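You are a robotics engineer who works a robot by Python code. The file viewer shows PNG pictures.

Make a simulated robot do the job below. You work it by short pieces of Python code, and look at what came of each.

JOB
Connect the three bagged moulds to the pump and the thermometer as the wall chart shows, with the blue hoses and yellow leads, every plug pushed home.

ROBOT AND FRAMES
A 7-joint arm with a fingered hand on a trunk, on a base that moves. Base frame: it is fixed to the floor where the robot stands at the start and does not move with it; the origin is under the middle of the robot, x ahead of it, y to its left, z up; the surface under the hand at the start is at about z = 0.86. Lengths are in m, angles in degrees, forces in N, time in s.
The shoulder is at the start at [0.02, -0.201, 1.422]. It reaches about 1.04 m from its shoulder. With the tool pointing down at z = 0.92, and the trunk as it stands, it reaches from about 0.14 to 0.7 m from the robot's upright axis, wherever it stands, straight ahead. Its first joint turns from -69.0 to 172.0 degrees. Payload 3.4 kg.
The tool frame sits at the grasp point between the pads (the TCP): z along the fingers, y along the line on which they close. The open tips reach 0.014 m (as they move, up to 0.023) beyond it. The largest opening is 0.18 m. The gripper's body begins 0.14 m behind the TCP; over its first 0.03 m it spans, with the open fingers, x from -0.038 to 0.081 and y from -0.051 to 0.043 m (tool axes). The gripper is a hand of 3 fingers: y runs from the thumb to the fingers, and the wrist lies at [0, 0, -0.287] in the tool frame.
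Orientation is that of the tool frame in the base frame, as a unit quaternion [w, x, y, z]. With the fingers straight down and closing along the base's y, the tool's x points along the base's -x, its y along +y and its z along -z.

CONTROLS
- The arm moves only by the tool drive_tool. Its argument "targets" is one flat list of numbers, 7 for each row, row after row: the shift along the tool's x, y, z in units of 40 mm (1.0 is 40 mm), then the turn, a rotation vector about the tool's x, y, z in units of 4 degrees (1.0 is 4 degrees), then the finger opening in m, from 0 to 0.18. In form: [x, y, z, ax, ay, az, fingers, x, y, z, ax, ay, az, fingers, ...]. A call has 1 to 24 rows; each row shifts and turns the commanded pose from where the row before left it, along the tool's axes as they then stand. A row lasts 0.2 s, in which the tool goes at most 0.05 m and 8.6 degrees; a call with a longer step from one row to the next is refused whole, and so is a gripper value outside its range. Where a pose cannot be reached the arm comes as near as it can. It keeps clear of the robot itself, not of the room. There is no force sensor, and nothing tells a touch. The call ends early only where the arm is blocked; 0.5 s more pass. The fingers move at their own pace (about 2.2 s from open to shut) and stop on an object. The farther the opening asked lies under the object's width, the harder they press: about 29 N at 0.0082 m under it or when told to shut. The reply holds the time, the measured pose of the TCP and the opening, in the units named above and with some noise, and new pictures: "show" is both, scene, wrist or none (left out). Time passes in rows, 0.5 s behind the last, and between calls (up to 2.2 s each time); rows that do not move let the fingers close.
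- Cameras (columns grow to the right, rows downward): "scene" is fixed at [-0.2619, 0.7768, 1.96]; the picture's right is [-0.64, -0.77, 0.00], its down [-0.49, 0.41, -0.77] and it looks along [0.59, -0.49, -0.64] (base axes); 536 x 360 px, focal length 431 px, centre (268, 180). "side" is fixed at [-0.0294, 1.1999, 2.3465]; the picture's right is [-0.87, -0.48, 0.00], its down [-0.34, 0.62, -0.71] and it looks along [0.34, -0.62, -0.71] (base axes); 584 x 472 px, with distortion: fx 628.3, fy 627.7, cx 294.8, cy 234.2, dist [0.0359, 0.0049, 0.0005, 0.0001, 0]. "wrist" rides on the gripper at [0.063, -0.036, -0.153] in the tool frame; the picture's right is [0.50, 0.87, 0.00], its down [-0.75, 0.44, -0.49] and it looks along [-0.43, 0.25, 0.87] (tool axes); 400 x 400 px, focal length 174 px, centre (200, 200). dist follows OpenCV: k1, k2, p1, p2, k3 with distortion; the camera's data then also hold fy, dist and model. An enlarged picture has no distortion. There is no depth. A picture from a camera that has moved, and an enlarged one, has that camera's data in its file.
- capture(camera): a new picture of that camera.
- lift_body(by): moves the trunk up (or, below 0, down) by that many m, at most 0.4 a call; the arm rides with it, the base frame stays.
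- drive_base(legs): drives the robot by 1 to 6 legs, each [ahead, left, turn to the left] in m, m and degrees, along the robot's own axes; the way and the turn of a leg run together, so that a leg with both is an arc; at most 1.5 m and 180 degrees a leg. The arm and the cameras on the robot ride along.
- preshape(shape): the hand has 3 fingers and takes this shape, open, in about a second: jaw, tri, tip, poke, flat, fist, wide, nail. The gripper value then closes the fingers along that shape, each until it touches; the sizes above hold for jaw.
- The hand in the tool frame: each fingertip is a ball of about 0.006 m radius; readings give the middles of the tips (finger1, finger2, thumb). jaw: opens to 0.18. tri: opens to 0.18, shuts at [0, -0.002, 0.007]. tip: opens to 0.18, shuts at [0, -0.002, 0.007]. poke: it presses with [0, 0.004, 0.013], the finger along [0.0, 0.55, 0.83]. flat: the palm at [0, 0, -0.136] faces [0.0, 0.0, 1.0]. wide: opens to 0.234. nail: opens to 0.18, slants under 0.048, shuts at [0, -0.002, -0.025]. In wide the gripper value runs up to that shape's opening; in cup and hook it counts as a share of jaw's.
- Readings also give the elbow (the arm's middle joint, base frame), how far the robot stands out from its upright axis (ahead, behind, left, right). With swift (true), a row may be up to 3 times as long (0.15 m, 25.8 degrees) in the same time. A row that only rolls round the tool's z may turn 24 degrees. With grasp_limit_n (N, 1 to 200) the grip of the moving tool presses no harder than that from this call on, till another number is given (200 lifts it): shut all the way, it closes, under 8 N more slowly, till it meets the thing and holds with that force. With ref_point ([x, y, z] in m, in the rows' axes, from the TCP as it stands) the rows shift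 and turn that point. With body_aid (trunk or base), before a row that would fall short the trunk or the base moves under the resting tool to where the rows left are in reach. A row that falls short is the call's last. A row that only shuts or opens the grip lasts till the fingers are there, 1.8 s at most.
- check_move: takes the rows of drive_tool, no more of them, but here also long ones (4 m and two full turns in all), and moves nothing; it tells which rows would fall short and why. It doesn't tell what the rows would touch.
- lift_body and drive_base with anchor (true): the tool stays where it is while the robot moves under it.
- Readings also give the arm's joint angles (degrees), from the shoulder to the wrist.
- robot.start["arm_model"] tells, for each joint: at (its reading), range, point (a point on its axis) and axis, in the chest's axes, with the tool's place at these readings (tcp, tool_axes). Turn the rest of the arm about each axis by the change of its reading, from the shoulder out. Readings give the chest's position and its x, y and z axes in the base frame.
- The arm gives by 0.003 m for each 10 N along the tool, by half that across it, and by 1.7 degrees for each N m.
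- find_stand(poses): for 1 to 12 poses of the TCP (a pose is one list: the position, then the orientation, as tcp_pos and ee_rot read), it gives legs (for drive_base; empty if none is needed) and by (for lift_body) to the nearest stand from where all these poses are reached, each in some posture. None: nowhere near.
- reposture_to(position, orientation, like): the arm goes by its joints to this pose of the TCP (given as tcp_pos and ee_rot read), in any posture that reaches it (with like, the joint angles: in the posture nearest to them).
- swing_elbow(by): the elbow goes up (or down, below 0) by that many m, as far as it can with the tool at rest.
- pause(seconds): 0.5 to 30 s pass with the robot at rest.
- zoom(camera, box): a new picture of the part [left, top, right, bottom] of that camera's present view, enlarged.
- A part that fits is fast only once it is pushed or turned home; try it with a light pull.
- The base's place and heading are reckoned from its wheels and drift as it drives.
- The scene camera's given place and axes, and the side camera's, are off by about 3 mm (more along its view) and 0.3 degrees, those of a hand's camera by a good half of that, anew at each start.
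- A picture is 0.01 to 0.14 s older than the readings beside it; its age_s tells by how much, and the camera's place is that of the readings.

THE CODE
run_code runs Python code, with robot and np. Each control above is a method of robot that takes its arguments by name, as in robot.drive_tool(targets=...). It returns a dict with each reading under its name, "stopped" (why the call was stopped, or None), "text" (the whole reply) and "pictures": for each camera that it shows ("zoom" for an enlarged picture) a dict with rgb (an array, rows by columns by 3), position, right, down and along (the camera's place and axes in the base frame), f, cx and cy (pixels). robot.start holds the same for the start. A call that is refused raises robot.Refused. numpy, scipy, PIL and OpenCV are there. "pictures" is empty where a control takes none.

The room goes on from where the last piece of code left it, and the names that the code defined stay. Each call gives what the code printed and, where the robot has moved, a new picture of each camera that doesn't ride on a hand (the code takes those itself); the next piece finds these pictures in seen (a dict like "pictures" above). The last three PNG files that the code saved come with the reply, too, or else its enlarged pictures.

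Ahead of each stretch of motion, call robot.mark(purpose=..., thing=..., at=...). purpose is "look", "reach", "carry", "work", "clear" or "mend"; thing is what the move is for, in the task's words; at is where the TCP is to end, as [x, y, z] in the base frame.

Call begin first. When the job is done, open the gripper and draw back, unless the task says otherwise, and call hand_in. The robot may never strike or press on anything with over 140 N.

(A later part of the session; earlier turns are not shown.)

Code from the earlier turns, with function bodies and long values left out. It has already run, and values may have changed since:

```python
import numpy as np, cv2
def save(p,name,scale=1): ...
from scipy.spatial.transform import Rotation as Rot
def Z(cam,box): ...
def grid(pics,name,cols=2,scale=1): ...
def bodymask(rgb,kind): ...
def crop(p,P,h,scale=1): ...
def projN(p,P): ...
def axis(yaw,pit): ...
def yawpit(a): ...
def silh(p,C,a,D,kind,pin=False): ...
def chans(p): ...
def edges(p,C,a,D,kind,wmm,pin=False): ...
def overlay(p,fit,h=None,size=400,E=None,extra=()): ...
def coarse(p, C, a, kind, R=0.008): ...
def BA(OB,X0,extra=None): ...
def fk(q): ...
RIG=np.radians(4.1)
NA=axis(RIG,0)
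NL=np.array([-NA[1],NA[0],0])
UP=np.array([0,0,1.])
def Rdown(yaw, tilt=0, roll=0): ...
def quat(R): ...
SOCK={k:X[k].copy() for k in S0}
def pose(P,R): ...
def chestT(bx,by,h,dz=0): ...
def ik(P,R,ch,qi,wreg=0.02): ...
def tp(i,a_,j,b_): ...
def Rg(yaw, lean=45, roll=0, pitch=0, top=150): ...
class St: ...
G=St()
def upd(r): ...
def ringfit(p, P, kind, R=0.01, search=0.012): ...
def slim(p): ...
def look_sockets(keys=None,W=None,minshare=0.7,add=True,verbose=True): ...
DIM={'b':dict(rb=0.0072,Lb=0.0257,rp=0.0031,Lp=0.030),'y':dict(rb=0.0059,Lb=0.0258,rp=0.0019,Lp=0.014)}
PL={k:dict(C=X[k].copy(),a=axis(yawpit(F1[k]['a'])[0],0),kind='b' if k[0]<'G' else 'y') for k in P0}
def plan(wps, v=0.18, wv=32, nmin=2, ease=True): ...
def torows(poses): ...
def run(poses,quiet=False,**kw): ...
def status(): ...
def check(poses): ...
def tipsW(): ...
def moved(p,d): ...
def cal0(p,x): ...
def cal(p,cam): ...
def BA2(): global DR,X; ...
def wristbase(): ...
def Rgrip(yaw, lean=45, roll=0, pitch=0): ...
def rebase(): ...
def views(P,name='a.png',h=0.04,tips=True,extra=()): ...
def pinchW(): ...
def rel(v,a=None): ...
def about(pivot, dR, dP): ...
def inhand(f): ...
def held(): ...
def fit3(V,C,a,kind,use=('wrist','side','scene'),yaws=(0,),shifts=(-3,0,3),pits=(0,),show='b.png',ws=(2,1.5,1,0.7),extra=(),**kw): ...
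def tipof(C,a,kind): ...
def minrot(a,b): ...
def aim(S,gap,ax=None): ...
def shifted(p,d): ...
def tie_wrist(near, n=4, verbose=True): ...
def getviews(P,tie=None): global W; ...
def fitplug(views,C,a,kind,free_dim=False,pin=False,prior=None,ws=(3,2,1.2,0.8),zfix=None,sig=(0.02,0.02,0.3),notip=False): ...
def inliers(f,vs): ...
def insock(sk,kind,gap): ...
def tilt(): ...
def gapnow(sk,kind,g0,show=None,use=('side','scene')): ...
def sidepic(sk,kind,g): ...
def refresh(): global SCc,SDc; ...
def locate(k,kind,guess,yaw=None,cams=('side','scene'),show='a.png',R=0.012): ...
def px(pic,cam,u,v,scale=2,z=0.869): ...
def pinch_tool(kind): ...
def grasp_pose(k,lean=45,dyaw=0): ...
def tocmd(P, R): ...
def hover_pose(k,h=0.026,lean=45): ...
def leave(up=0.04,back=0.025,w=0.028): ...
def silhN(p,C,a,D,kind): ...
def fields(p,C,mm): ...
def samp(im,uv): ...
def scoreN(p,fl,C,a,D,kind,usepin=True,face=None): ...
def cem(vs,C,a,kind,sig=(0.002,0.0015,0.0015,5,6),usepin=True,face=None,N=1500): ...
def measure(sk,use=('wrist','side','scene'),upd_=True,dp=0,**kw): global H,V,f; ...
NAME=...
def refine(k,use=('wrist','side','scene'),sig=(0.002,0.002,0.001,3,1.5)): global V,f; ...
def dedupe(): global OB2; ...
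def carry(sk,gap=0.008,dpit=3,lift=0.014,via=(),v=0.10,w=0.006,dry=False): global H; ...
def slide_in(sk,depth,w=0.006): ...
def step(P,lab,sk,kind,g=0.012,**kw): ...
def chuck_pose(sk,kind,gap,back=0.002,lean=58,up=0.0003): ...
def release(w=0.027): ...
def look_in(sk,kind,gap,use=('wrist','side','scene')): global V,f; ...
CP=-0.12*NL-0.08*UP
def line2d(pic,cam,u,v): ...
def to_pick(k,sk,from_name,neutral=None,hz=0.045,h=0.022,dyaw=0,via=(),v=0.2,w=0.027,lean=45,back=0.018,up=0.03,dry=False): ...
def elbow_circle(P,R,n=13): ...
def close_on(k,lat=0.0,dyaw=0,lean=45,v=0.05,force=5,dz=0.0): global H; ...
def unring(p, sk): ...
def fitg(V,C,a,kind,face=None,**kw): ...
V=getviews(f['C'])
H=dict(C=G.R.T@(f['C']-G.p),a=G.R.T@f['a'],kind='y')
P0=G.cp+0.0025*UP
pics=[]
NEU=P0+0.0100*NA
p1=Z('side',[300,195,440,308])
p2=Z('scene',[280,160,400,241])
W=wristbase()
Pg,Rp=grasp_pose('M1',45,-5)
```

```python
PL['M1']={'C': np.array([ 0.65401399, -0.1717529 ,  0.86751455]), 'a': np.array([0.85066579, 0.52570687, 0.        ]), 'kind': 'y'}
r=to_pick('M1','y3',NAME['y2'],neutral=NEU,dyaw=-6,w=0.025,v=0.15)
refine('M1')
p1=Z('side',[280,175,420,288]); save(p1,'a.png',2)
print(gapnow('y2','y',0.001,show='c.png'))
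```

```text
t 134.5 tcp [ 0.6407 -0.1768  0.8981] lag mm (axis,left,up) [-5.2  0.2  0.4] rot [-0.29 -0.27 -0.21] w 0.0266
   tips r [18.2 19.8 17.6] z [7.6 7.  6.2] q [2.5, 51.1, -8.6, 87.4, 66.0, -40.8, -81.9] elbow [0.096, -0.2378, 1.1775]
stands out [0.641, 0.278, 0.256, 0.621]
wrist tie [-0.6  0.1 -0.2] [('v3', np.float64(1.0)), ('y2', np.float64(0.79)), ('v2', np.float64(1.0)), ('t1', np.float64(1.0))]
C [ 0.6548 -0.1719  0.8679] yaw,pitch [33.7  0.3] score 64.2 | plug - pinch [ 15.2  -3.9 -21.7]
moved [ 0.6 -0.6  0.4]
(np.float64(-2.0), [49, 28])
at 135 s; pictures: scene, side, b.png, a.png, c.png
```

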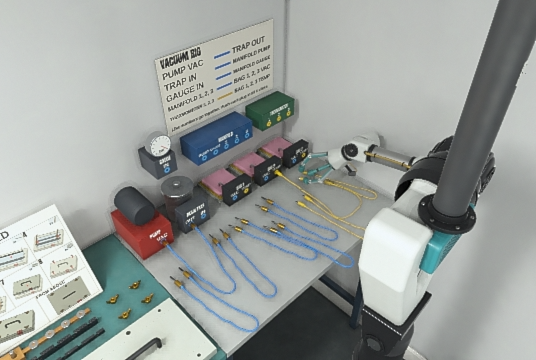

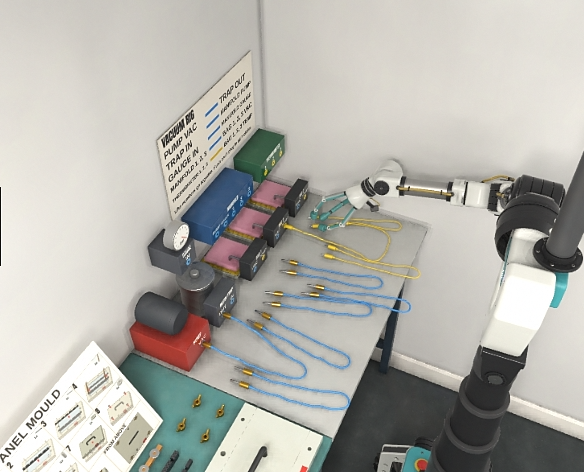

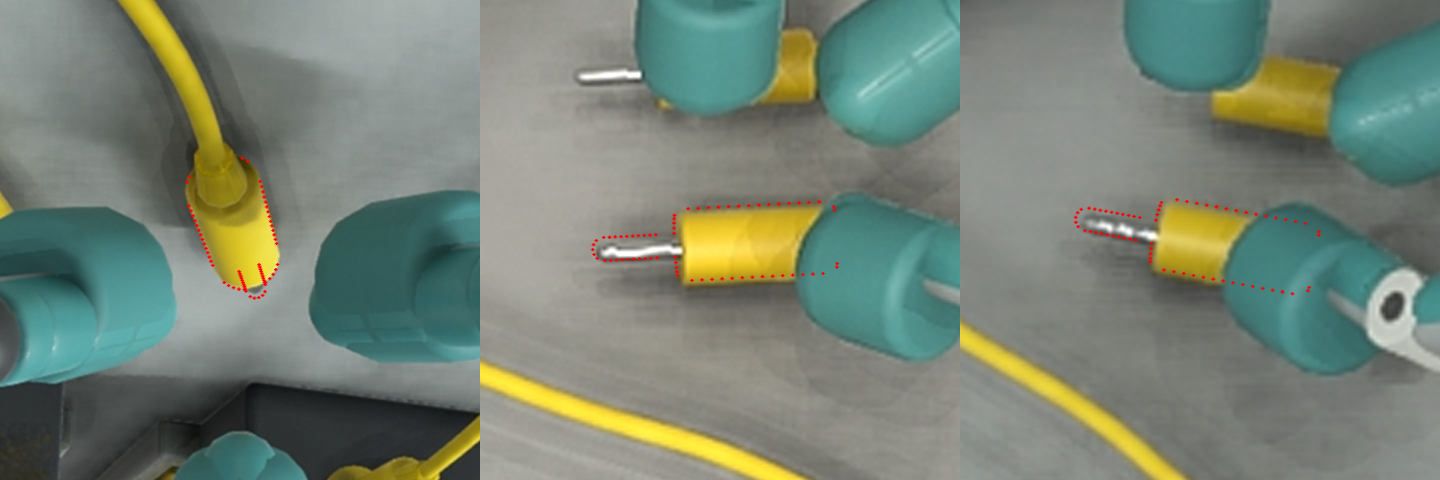

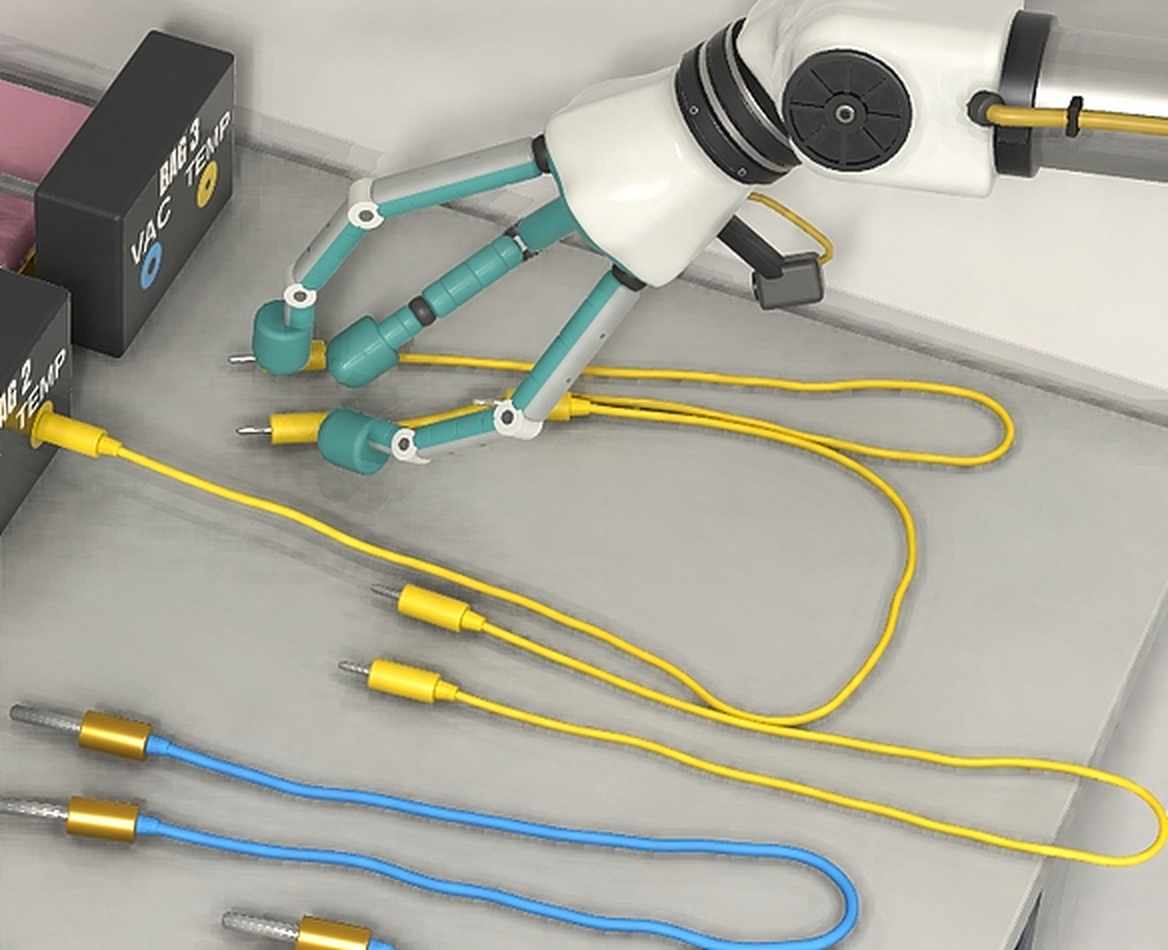

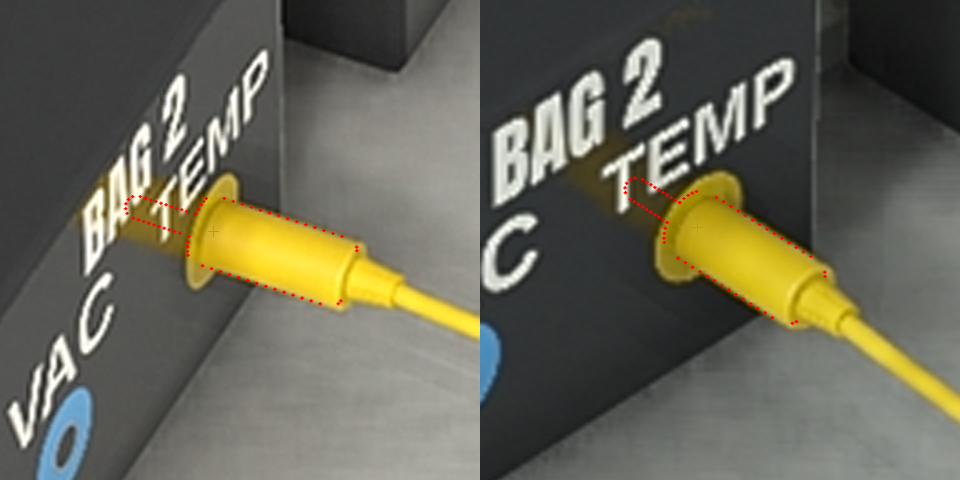

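```python
robot.mark(purpose='reach',thing=NAME['y3'],at=[float(x) for x in grasp_pose('M1',45,-7)[0]])
close_on('M1',dyaw=-7)
print(G.r['stands out'])
f=measure(None)
carry('y3',gap=0.007,dpit=2,w=0.004,dry=True)
```

```text
t 136.9 tcp [ 0.6512 -0.1767  0.8764] lag mm (axis,left,up) [-4.2 -1.9  2.1] rot [-0.08 -0.31 -0.33] w 0.0149
   tips r [11.   6.9 12.4] z [5.5 5.2 6.9] q [6.7, 49.1, -11.1, 81.4, 69.1, -40.6, -87.7] elbow [0.1131, -0.2264, 1.1674]
tilt 0.0025 0.002
[0.644, 0.278, 0.256, 0.628]
wrist tie [0.2 0.4 1.3] [('v3', np.float64(1.0)), ('y2', np.float64(0.79)), ('v2', np.float64(1.0)), ('t1', np.float64(1.0))]
C [ 0.6554 -0.1729  0.8678] yaw,pitch [29.  3.] score 52.0 | plug - pinch [ 4.4  0.5 -2.1]
in hand change [-0.9 -0.9 -0.9] lean_eff 42.0 dw [ 0.1 -0.1  0. ]
9 rows; every row is in reach
fingertips at the last pose, as now bent (base frame): [[0.707, -0.253, 0.892], [0.715, -0.263, 0.901], [0.707, -0.273, 0.891]]
at 137 s; pictures: scene, side, b.png
```

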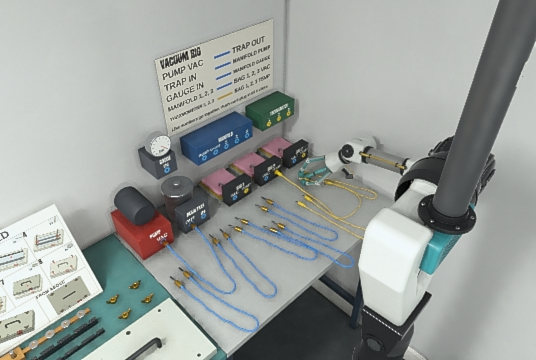

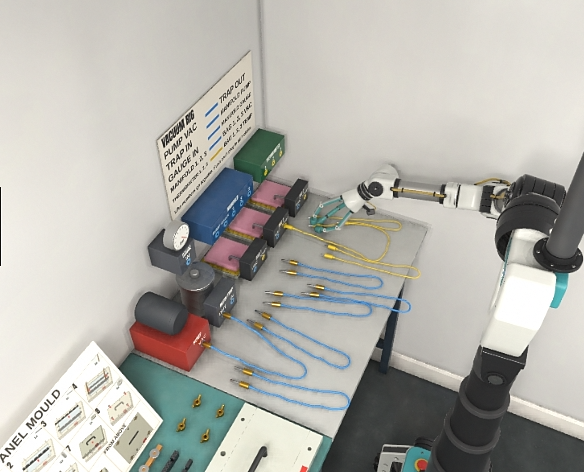

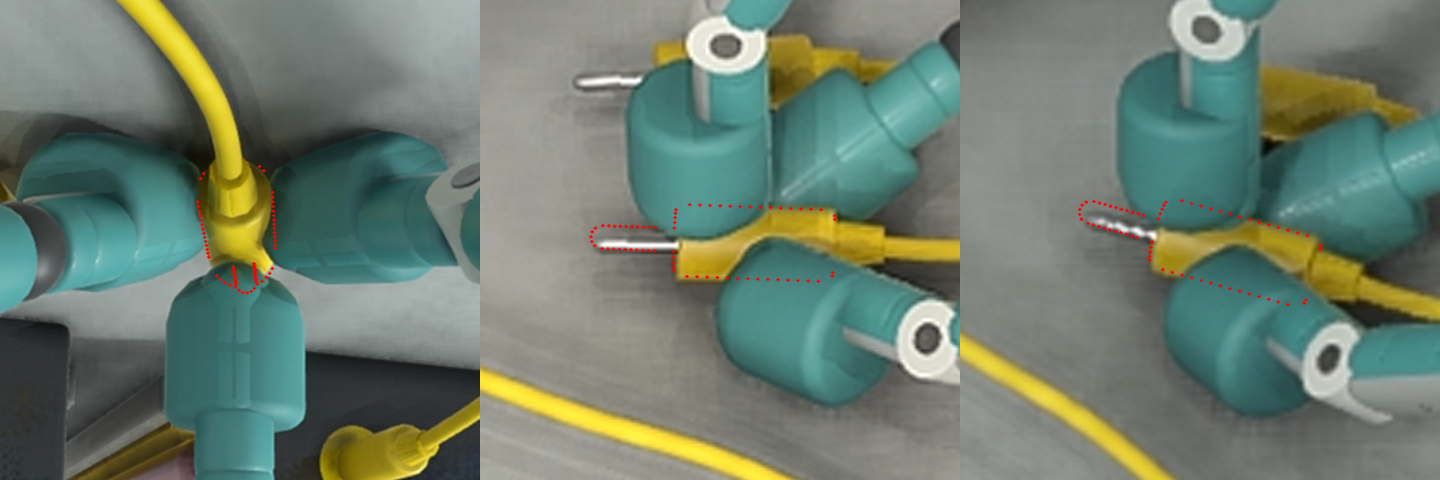

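```python
r=carry('y3',gap=0.007,dpit=2,w=0.004,lift=0.02)
print(r['stands out'],tilt())
f=measure('y3')
p1=Z('side',[280,175,420,288]); save(p1,'a.png',2)
```

```text
t 139.3 tcp [ 0.708  -0.2641  0.8989] lag mm (axis,left,up) [-3.9 -1.7  0.6] rot [-0.18 -0.15 -0.4 ] w 0.0142
   tips r [11.7  5.8 12.8] z [6.5 5.1 5.8] q [14.5, 43.1, -9.2, 73.4, 41.9, -42.2, -57.4] elbow [0.1481, -0.1938, 1.1546]
[0.687, 0.278, 0.256, 0.663] 0.0028
wrist tie [-0.1  1.5  0.2] [('v3', np.float64(0.5)), ('y2', np.float64(0.79)), ('t2', np.float64(1.0)), ('v2', np.float64(0.73))]
C [ 0.7121 -0.2636  0.888 ] yaw,pitch [ 2.8 -4. ] score 47.2 | plug - pinch [ 5.7 -0.4 -3.2]
tip - socket [-7.3 -1.6 -5.5] front-socket [-21.2  -1.3  -4.5]
in hand change [ 0.8 -0.7 -1.8] lean_eff 47.9 dw [-0. -0. -0.]
at 139 s; pictures: scene, side, b.png, a.png
```

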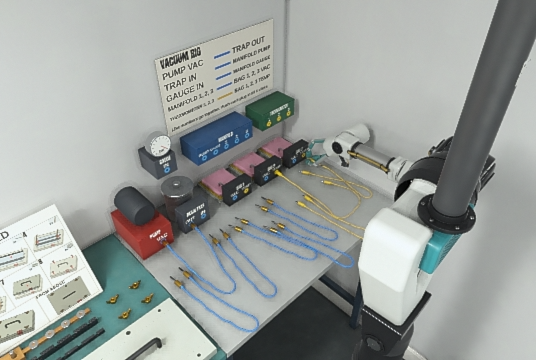

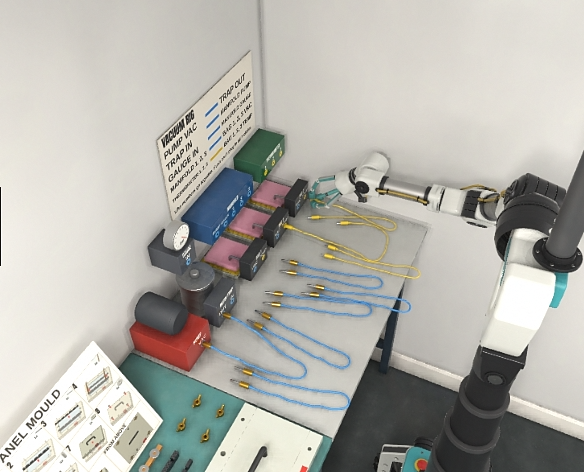

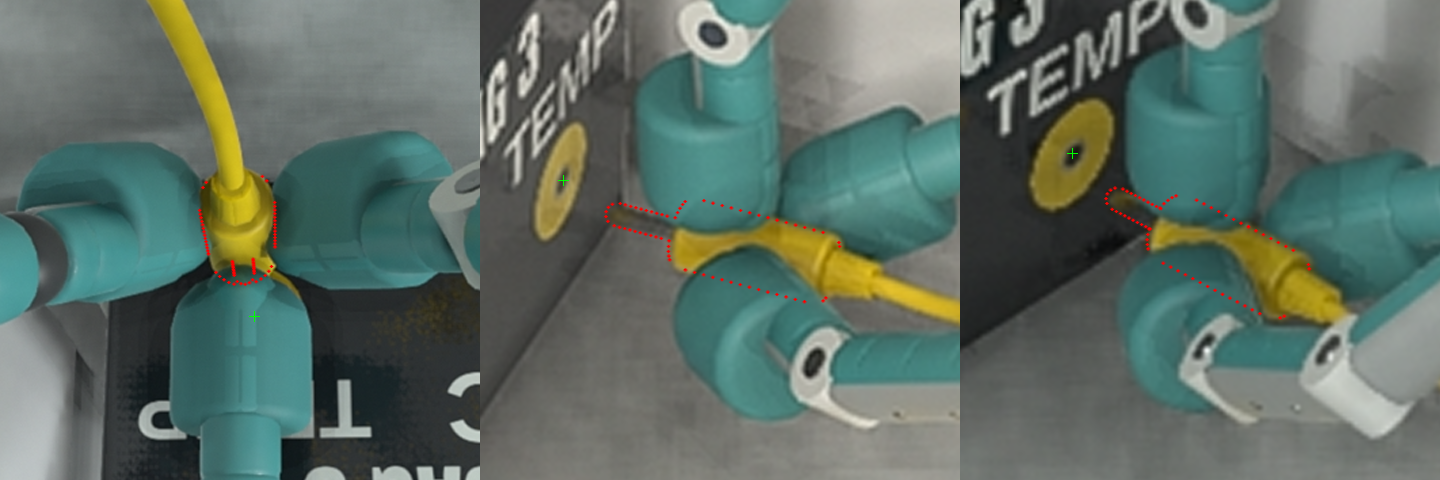

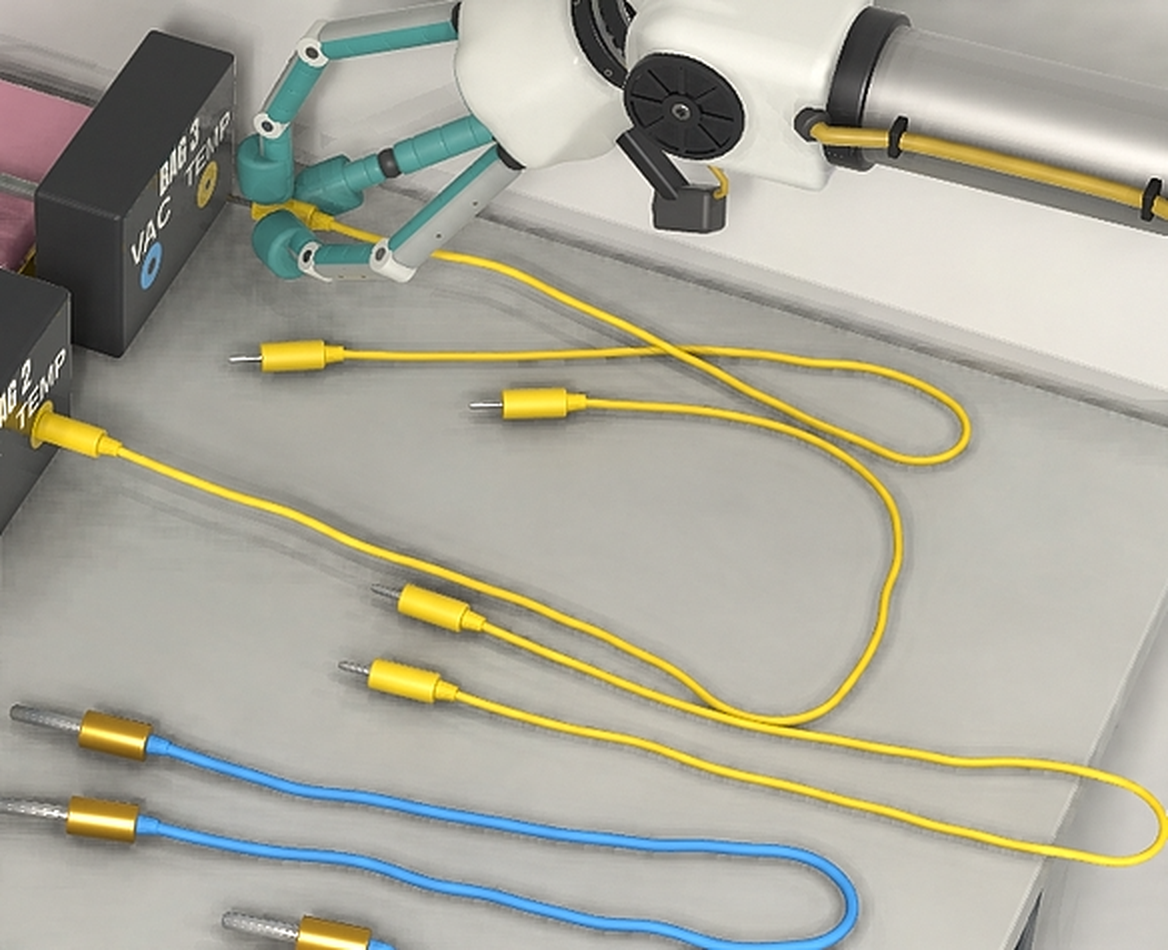

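```python
def rollm(deg): return Rot.from_rotvec(np.radians(deg)*NA).as_matrix()
def aimr(S,gap,roll=0,ax=None):
    C,a=held(); T=tipof(C,a,H['kind'])
    return about(T,rollm(roll)@minrot(a,NA if ax is None else ax),S-gap*NA-T)
P,R=aimr(SOCK['y3'],0.003,-8,axis(np.radians(3.3),0))
r=run(plan([(P,R,0.004)],v=0.03,wv=15))
print(r['stands out'],tilt())
f=measure('y3')
```

```text
t 140.9 tcp [ 0.71   -0.2609  0.9026] lag mm (axis,left,up) [-5.  -1.6  1.4] rot [-0.18 -0.12 -0.42] w 0.0136
   tips r [11.7  5.7 11.6] z [6.5 5.8 6.2] q [11.3, 40.1, -8.2, 75.6, 28.4, -37.3, -54.1] elbow [0.1341, -0.1828, 1.1373]
[0.688, 0.278, 0.256, 0.658] 0.0028
wrist tie [-1.   0.5 -1.1] [('v3', np.float64(0.52)), ('y2', np.float64(0.77)), ('t2', np.float64(1.0)), ('t1', np.float64(1.0))]
C [ 0.7158 -0.2625  0.8912] yaw,pitch [ 1.4 -2.8] score 45.5 | plug - pinch [ 4.8 -1.3 -3.4]
tip - socket [-3.4 -1.4 -1.6] front-socket [-17.4  -0.7  -0.9]
in hand change [-0.8 -0.1 -0.5] lean_eff 51.1 dw [-0. -0.  0.]
at 141 s; pictures: scene, side, b.png
```

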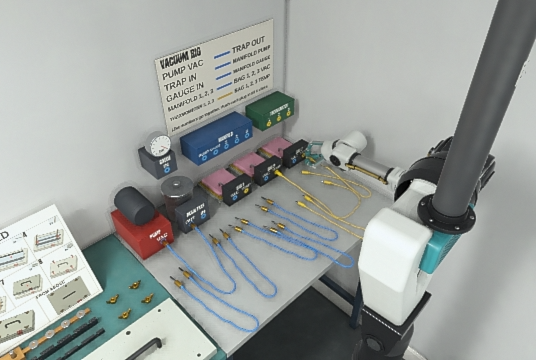

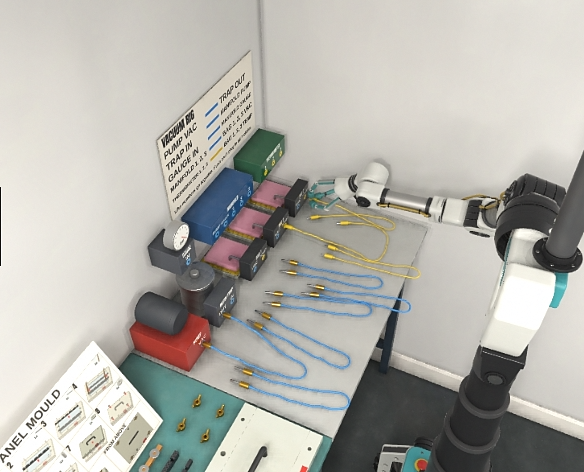

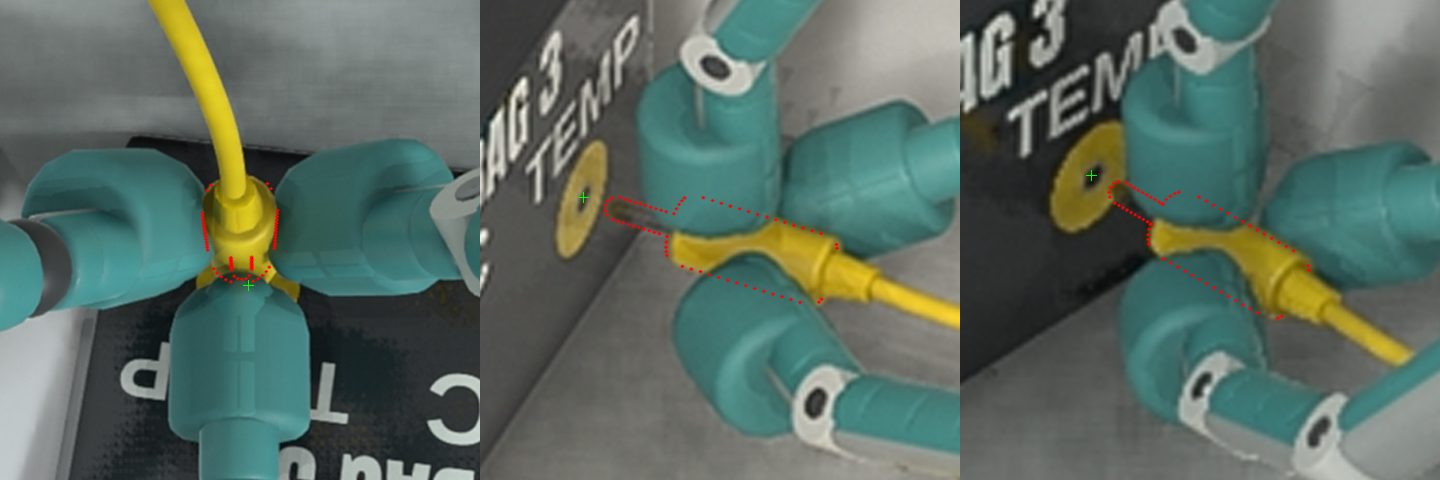

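```python
def slide2(sk,depth,w,g=0.002,up=0.0003,ax=None,roll=0):
    P,R=aimr(SOCK[sk]+up*UP,g,roll,ax)
    robot.mark(purpose='work',thing=NAME[sk],at=[float(x) for x in P+(g+depth)*NA])
    path=plan([(P,R,w)],v=0.03,wv=15,nmin=1,ease=False)
    ss=[g-0.001,g+0.001]
    while ss[-1]<g+depth-1e-6: ss.append(min(ss[-1]+0.003,g+depth))
    return run(path+[(P+s_*NA,R,w) for s_ in ss])
r=slide2('y3',0.006,0.004,ax=axis(np.radians(3.0),0))
print(r['stands out'],tilt())
f=measure('y3')
```

```text
t 142.6 tcp [ 0.7184 -0.2589  0.9022] lag mm (axis,left,up) [-5.3 -0.7  0.7] rot [-0.28 -0.3  -0.34] w 0.0132
   tips r [12.3  4.4 11.6] z [6.  4.5 6.2] q [11.5, 40.2, -8.9, 73.7, 30.6, -32.2, -56.9] elbow [0.1357, -0.179, 1.135]
[0.694, 0.278, 0.256, 0.66] 0.0025
wrist tie [-0.4 -0.5 -1.2] [('v3', np.float64(0.44)), ('y2', np.float64(0.79)), ('t3', np.float64(0.5)), ('t2', np.float64(1.0))]
C [ 0.7233 -0.262   0.8902] yaw,pitch [ 0.7 -4.1] score 49.0 | plug - pinch [ 4.3 -1.4 -4.3]
tip - socket [ 4.  -1.7 -3.3] front-socket [-9.9 -0.9 -2.3]
in hand change [-1.3 -0.1 -1.4] lean_eff 55.6 dw [-0. -0. -0.]
at 143 s; pictures: scene, side, b.png
```

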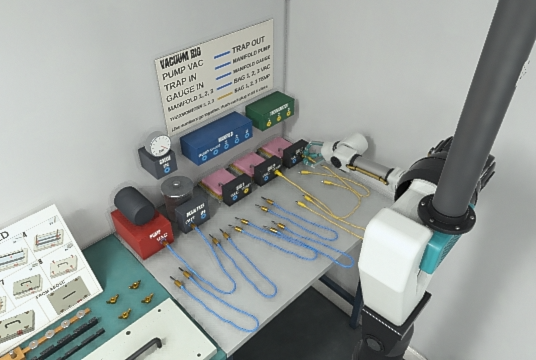

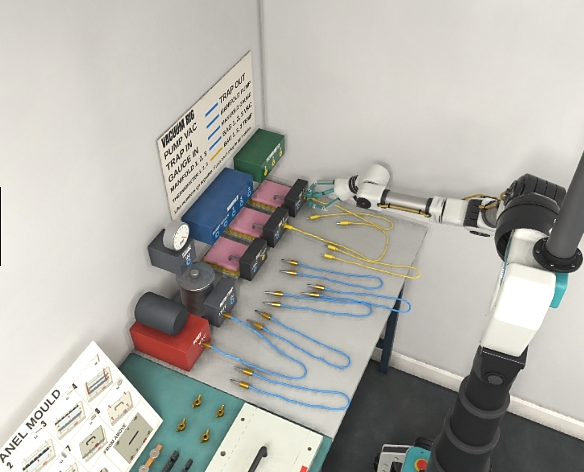

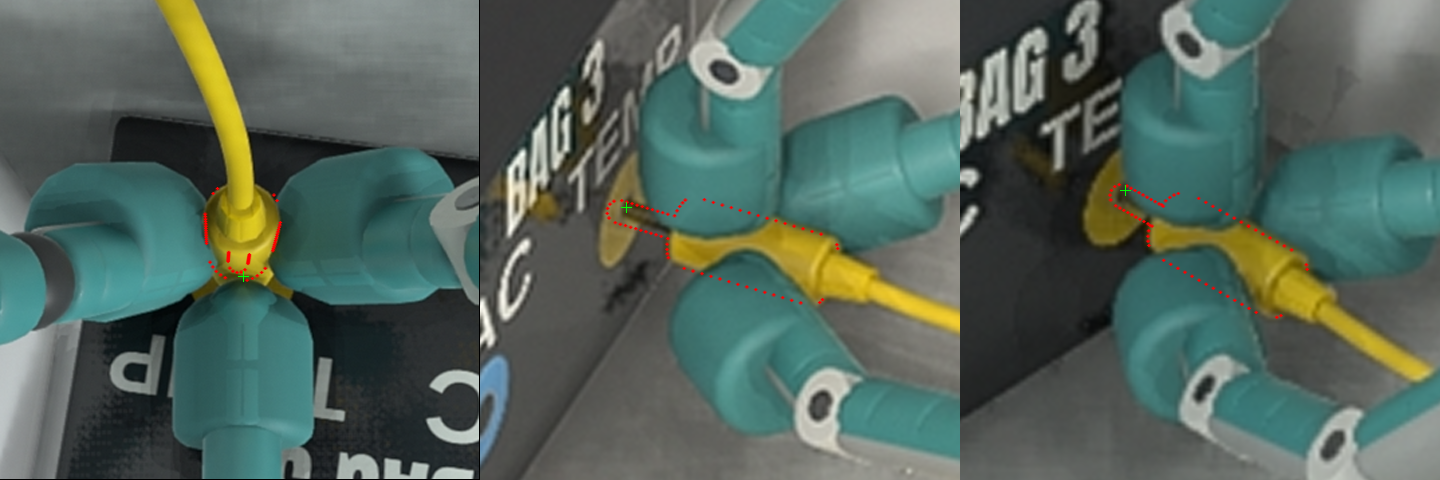

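```python
def chuck2(sk,kind,gap,back=0.0045,up=0.0003,lean=62,roll=0,dyaw=0,left=0):
    R=rollm(roll)@Rg(RIG+np.radians(dyaw),lean)
    return insock(sk,kind,gap)-back*NA+up*UP+left*NL-R@np.array([0,0,0.007]),R
def to_chuck(sk,kind,gap,w=0.024,**kw):
    P,R=chuck2(sk,kind,gap,**kw); Pc,Rc=tocmd(P,R)
    robot.mark(purpose='work',thing=NAME[sk],at=[float(x) for x in Pc])
    first=[(G.cp.copy(),G.cR.copy(),w)]; k=G.cw; G.cw=w
    path=plan([(Pc,Rc,w)],v=0.05,wv=30); G.cw=k
    return run(first+path)
def look2(sk,kind,gap,use=('wrist','side','scene'),pit=0):
    global V,f
    a=axis(RIG,np.radians(pit)); C=SOCK[sk]-a*(gap+DIM[kind]['Lb']/2)
    V=getviews(C)
    f=fitg(V,C,a,kind,sig=(0.003,0.0015,0.002,3,4),face=SOCK[sk],extra=[SOCK[sk]],use=use)
    fr=rel(f['C']+f['a']*DIM[kind]['Lb']/2-SOCK[sk]); cen=G.p+G.R@[0,0,0.007]
    t=(cen-f['C'])@f['a']; d=rel(cen-(f['C']+t*f['a']))
    print('front-socket',fr,'centroid: along body',round(1000*t,1),'off plug axis',d[1:],'off socket axis',rel(cen-SOCK[sk])[1:],'cmd-meas',rel(G.cp-G.p),'tilt',tilt())
    G.cen=cen
    return -fr[0]/1000
r=to_chuck('y3','y',0.010,up=-0.003,roll=-8,dyaw=-1)
print(r['stands out'])
g=look2('y3','y',0.010,pit=6)
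```

```text
t 144.8 tcp [ 0.7132 -0.2627  0.8914] lag mm (axis,left,up) [-4.9 -2.4  1.3] rot [-0.2  -0.09 -0.44] w 0.0236
   tips r [18.2 17.6 17.7] z [6.6 7.4 6.8] q [7.1, 37.8, -6.8, 70.3, 31.6, -15.4, -60.7] elbow [0.1126, -0.17, 1.1229]
[0.697, 0.278, 0.256, 0.665]
wrist tie [ 0.4 -0.3 -1.7] [('v3', np.float64(0.94)), ('y2', np.float64(0.79)), ('t2', np.float64(1.0)), ('v2', np.float64(0.54))]
C [ 0.7229 -0.2612  0.887 ] yaw,pitch [ 4.5 10.8] score 52.8 | plug - pinch [9.  1.3 4.1]
front-socket [-10.5   0.8  -2. ] centroid: along body -3.3 off plug axis [-0.6  2.5] off socket axis [ 0.  -2.6] cmd-meas [ 4.9  1.6 -2.1] tilt 0.0026
at 145 s; pictures: scene, side, b.png
```

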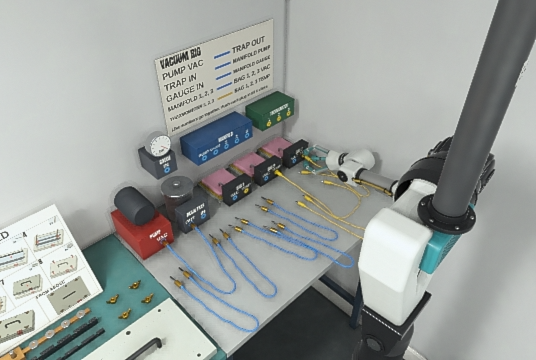

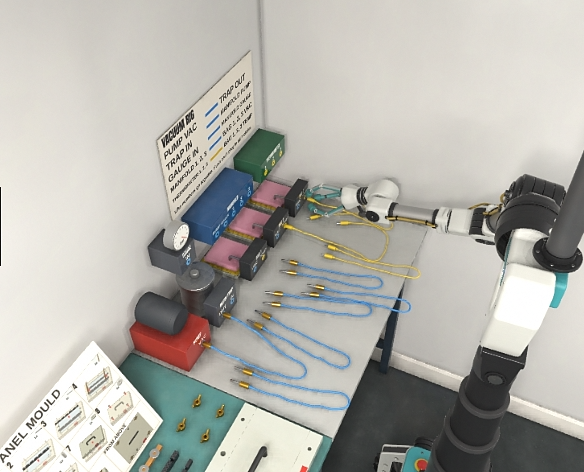

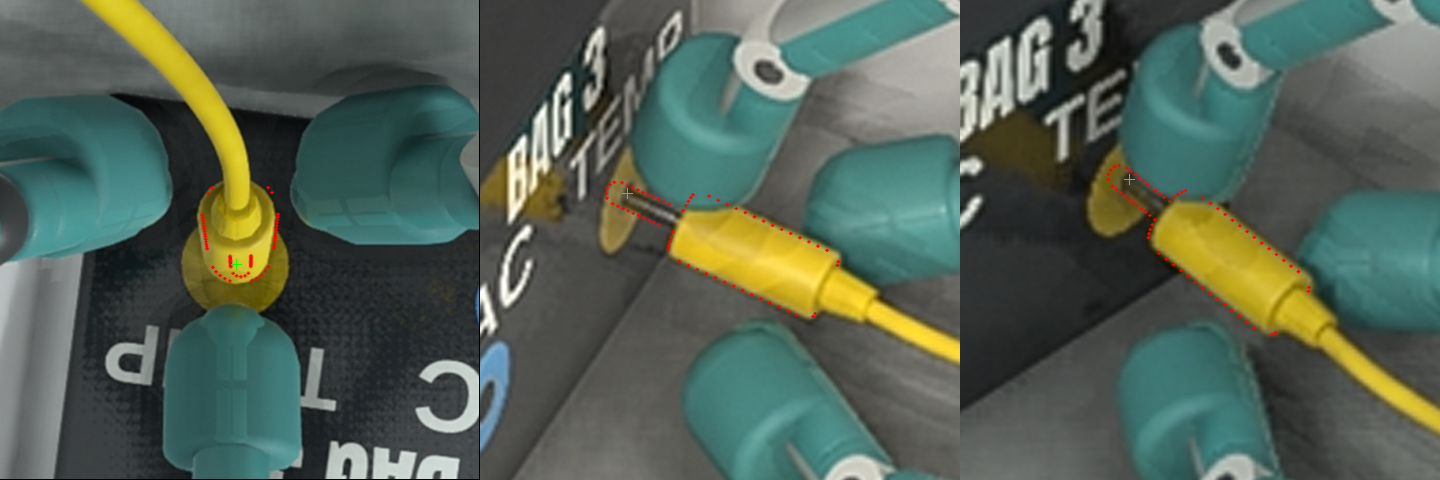

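```python
def grab_level(sk,kind,back=0.0048,above=0.0006,force=12,wc=0.0):
    # close round the plug as it lies (fit f), then bring it onto the socket axis
    tgt=f['C']-back*f['a']+above*UP
    P1=G.cp+(tgt-G.cen); d=tgt-SOCK[sk]; d=d-(d@NA)*NA
    P2=P1-d+0.0003*UP
    print('shift',rel(P1-G.cp),'level',rel(P2-P1))
    R=G.cR.copy()
    run([(P1,R,G.cw-0.004),(P1,R,wc),(P1,R,wc),(P2,R,wc)],grasp_limit_n=force)
    return P2
P0=grab_level('y3','y')
g=look2('y3','y',0.010)
```

```text
shift [-1.   0.6 -2.2] level [-0.  -0.6  5.1]
t 146.6 tcp [ 0.7123 -0.2627  0.8929] lag mm (axis,left,up) [-4.7 -2.3 -0.1] rot [-0.29 -0.07 -0.5 ] w 0.0154
   tips r [10.6  9.4 11.3] z [6.1 5.7 5.9] q [6.7, 37.8, -6.4, 71.0, 31.0, -15.7, -60.4] elbow [0.1107, -0.1706, 1.1214]
wrist tie [-0.3  1.  -1.2] [('v3', np.float64(0.54)), ('y2', np.float64(0.79)), ('t3', np.float64(0.54)), ('t2', np.float64(1.0))]
C [ 0.7225 -0.2608  0.8898] yaw,pitch [ 3.5 -0.7] score 50.5 | plug - pinch [8.1 0.9 3.4]
front-socket [-10.6   1.   -1.8] centroid: along body -4.8 off plug axis [-0.2  0.7] off socket axis [ 0.9 -0.9] cmd-meas [ 5.4  0.7 -0.8] tilt 0.0024
at 147 s; pictures: scene, side, b.png
```

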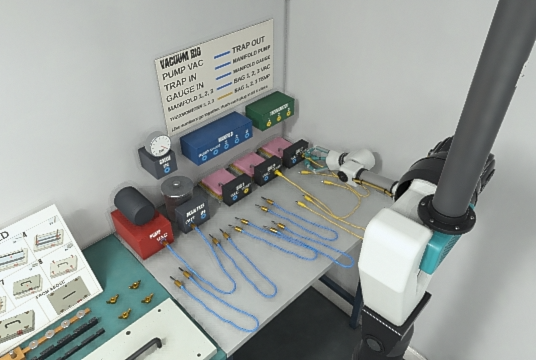

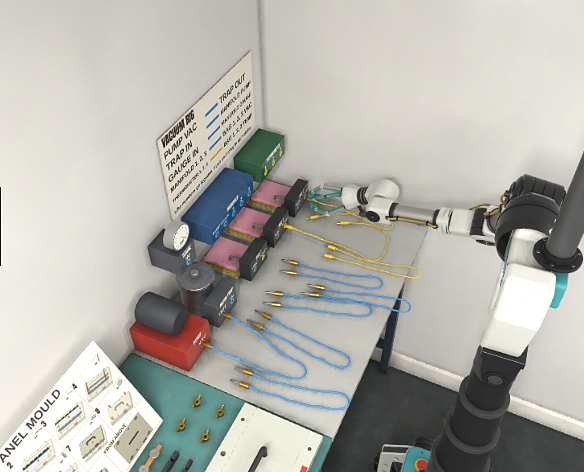

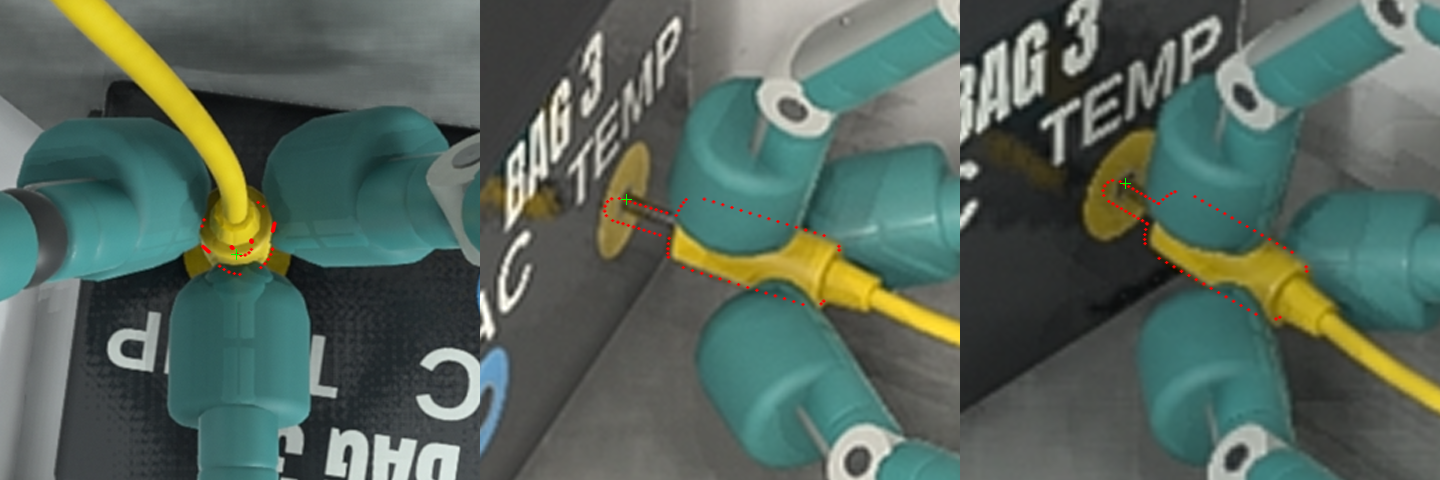

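```python
def push(sk,P0,total,force,cpmax,stepmm=3.3,start=0.0,wc=None):
    R=G.cR.copy(); w=G.cw if wc is None else wc
    n=int(np.ceil((total-start)*1000/stepmm)); ss=np.linspace(start,total,n+1)[1:]
    path=[(P0+s*NA+min(0.4*s,cpmax)*CP,R,w) for s in ss]
    robot.mark(purpose='work',thing=NAME[sk],at=[float(x) for x in path[-1][0]])
    return run(path+[path[-1]],grasp_limit_n=force)
P0=P0-0.0007*NL+0.0012*UP
r=push('y3',P0,0.0196,18,0.005)
print(r['stands out'])
g=look2('y3','y',0.001)
```

```text
t 148.4 tcp [ 0.7255 -0.261   0.8963] lag mm (axis,left,up) [-11.   -0.2   2.5] rot [-0.27  0.03 -0.48] w 0.0158
   tips r [11.   7.5 10.2] z [6.3 3.7 5.1] q [10.3, 38.3, -9.3, 67.6, 33.0, -15.1, -61.1] elbow [0.1254, -0.1733, 1.1259]
[0.7, 0.278, 0.256, 0.664]
wrist tie [-0.2  0.5 -0.1] [('v3', np.float64(0.44)), ('y2', np.float64(0.79)), ('t3', np.float64(0.56)), ('t2', np.float64(1.0))]
C [ 0.7331 -0.2614  0.8908] yaw,pitch [ 3.1 -3.1] score 52.4 | plug - pinch [5.8 0.8 1.8]
front-socket [-0.1 -0.4 -1.4] centroid: along body -2.3 off plug axis [-0.3  2.5] off socket axis [-0.4  1.9] cmd-meas [11.8  0.8 -2.9] tilt -0.0002
at 148 s; pictures: scene, side, b.png
```

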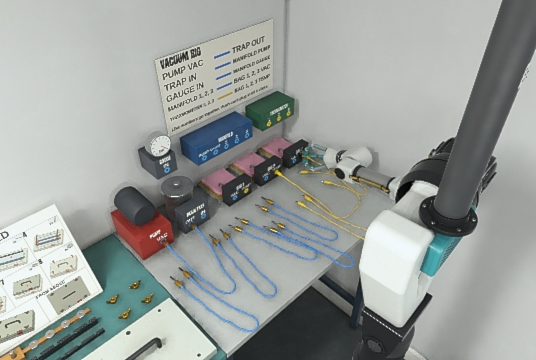

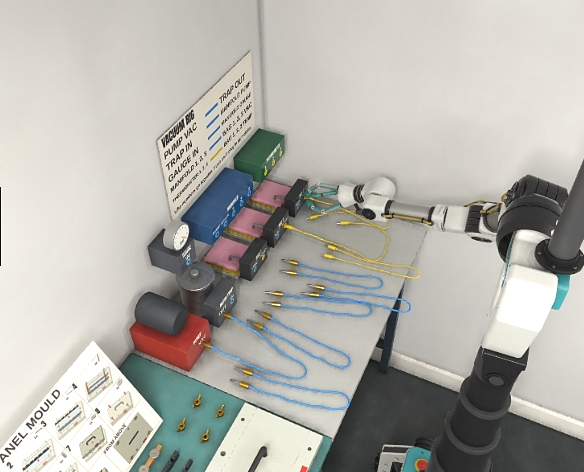

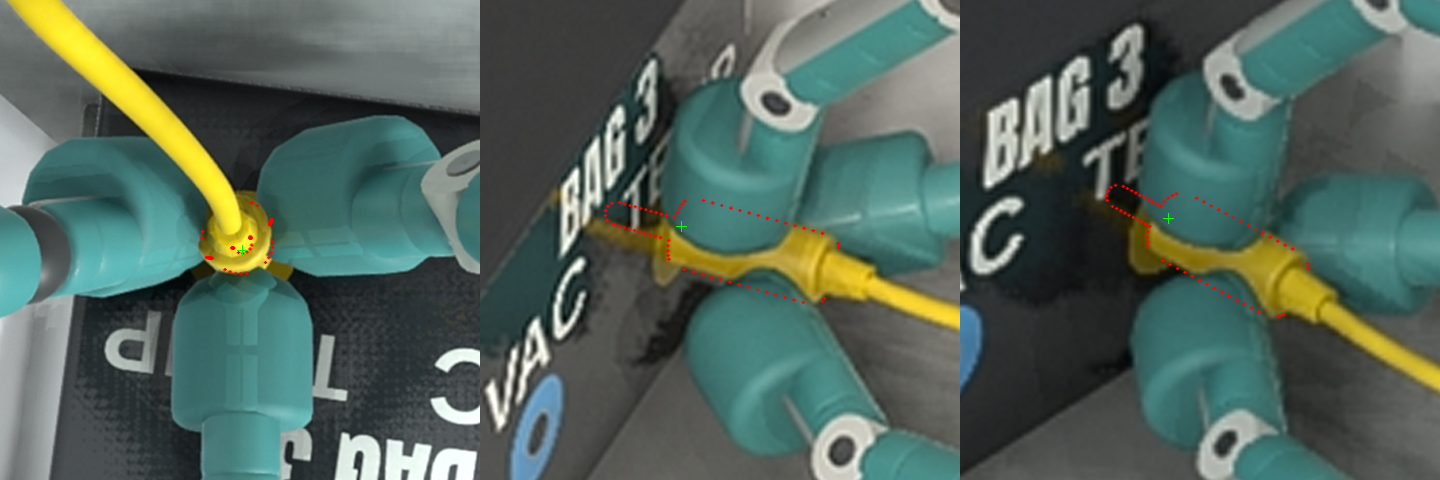

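```python
def pull(sk,kind,P0,s,dz=0.0,via=None):
    R=G.cR.copy(); w=G.cw; P=P0+s*NA+dz*UP
    robot.mark(purpose='work',thing=NAME[sk],at=[float(x) for x in P])
    path=plan([(P,R,w)],v=0.025,nmin=3,ease=False)
    run(path,quiet=True)
    return look2(sk,kind,0.0005)
g=pull('y3','y',P0,0.0072,-0.0008)
NEU=P0+0.0105*NA-0.0008*UP
locate('M2','y',PL['M2']['C'],32)
```

```text
wrist tie [-0.1  1.  -0.1] [('y2', np.float64(0.79)), ('t3', np.float64(0.54)), ('t2', np.float64(1.0)), ('t1', np.float64(1.0))]
C [ 0.7334 -0.2611  0.8907] yaw,pitch [ 3.6 -3.5] score 49.2 | plug - pinch [8.  0.5 1.5]
front-socket [ 0.2 -0.1 -1.6] centroid: along body -4.8 off plug axis [-0.3  2.2] off socket axis [-0.2  1.6] cmd-meas [ 1.6  1.2 -3. ] tilt 0.003
M2 [ 0.6837 -0.2054  0.8675] 49.0 [51, 56]
at 149 s; pictures: scene, side, b.png, a.png
```

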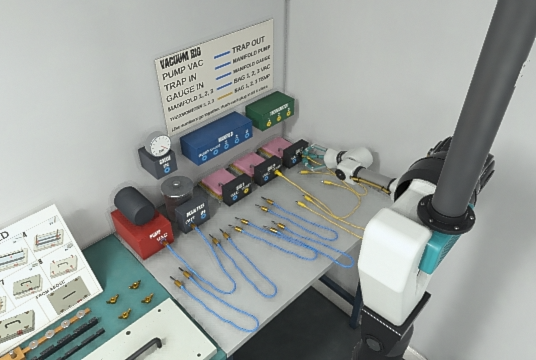

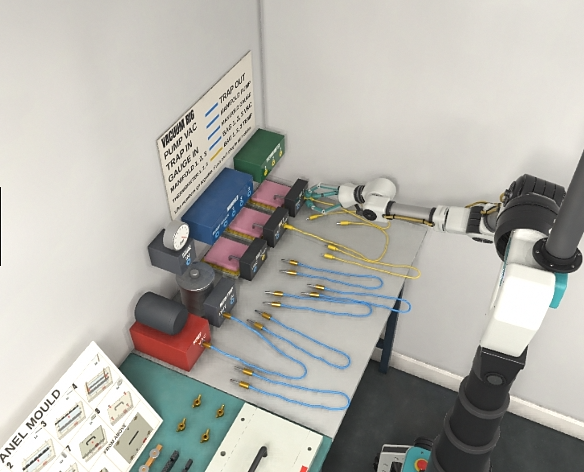

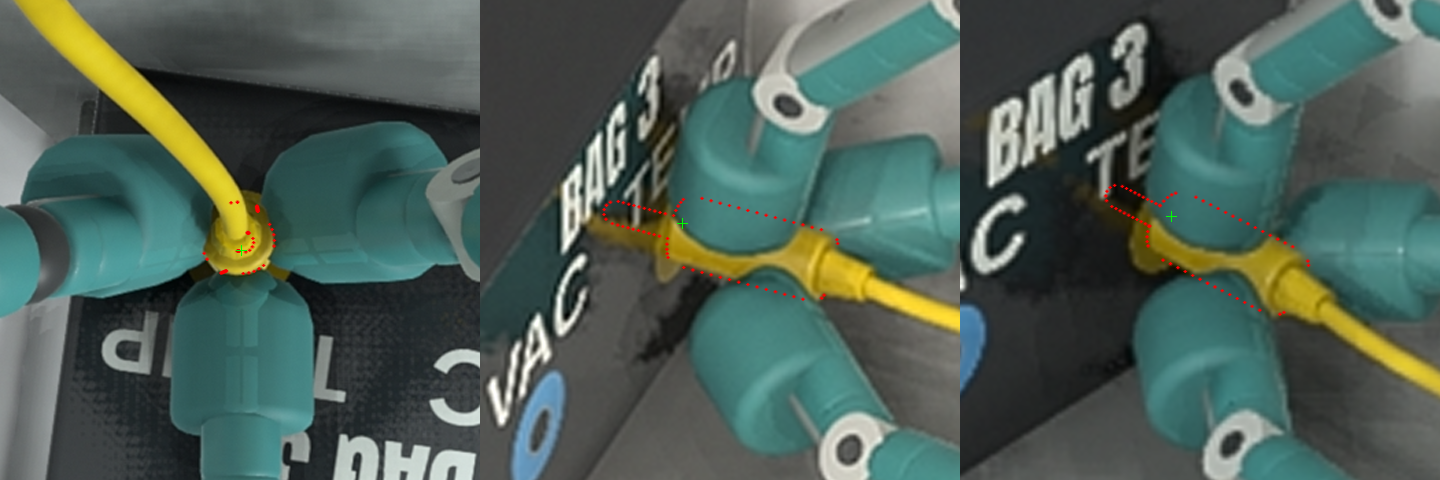

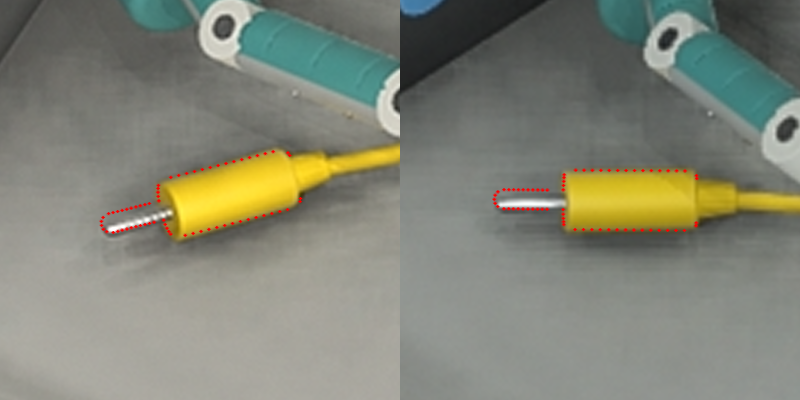

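```python
p1=Z('side',[290,175,410,272]); save(p1,'a.png',2)
p2=Z('scene',[290,140,390,207]); save(p2,'b.png',2)
W=wristbase(); save(W,'c.png',2)
print(W['position'])
```

```text
[ 0.5537 -0.2702  0.9039]
at 149 s; pictures: a.png, b.png, c.png
```

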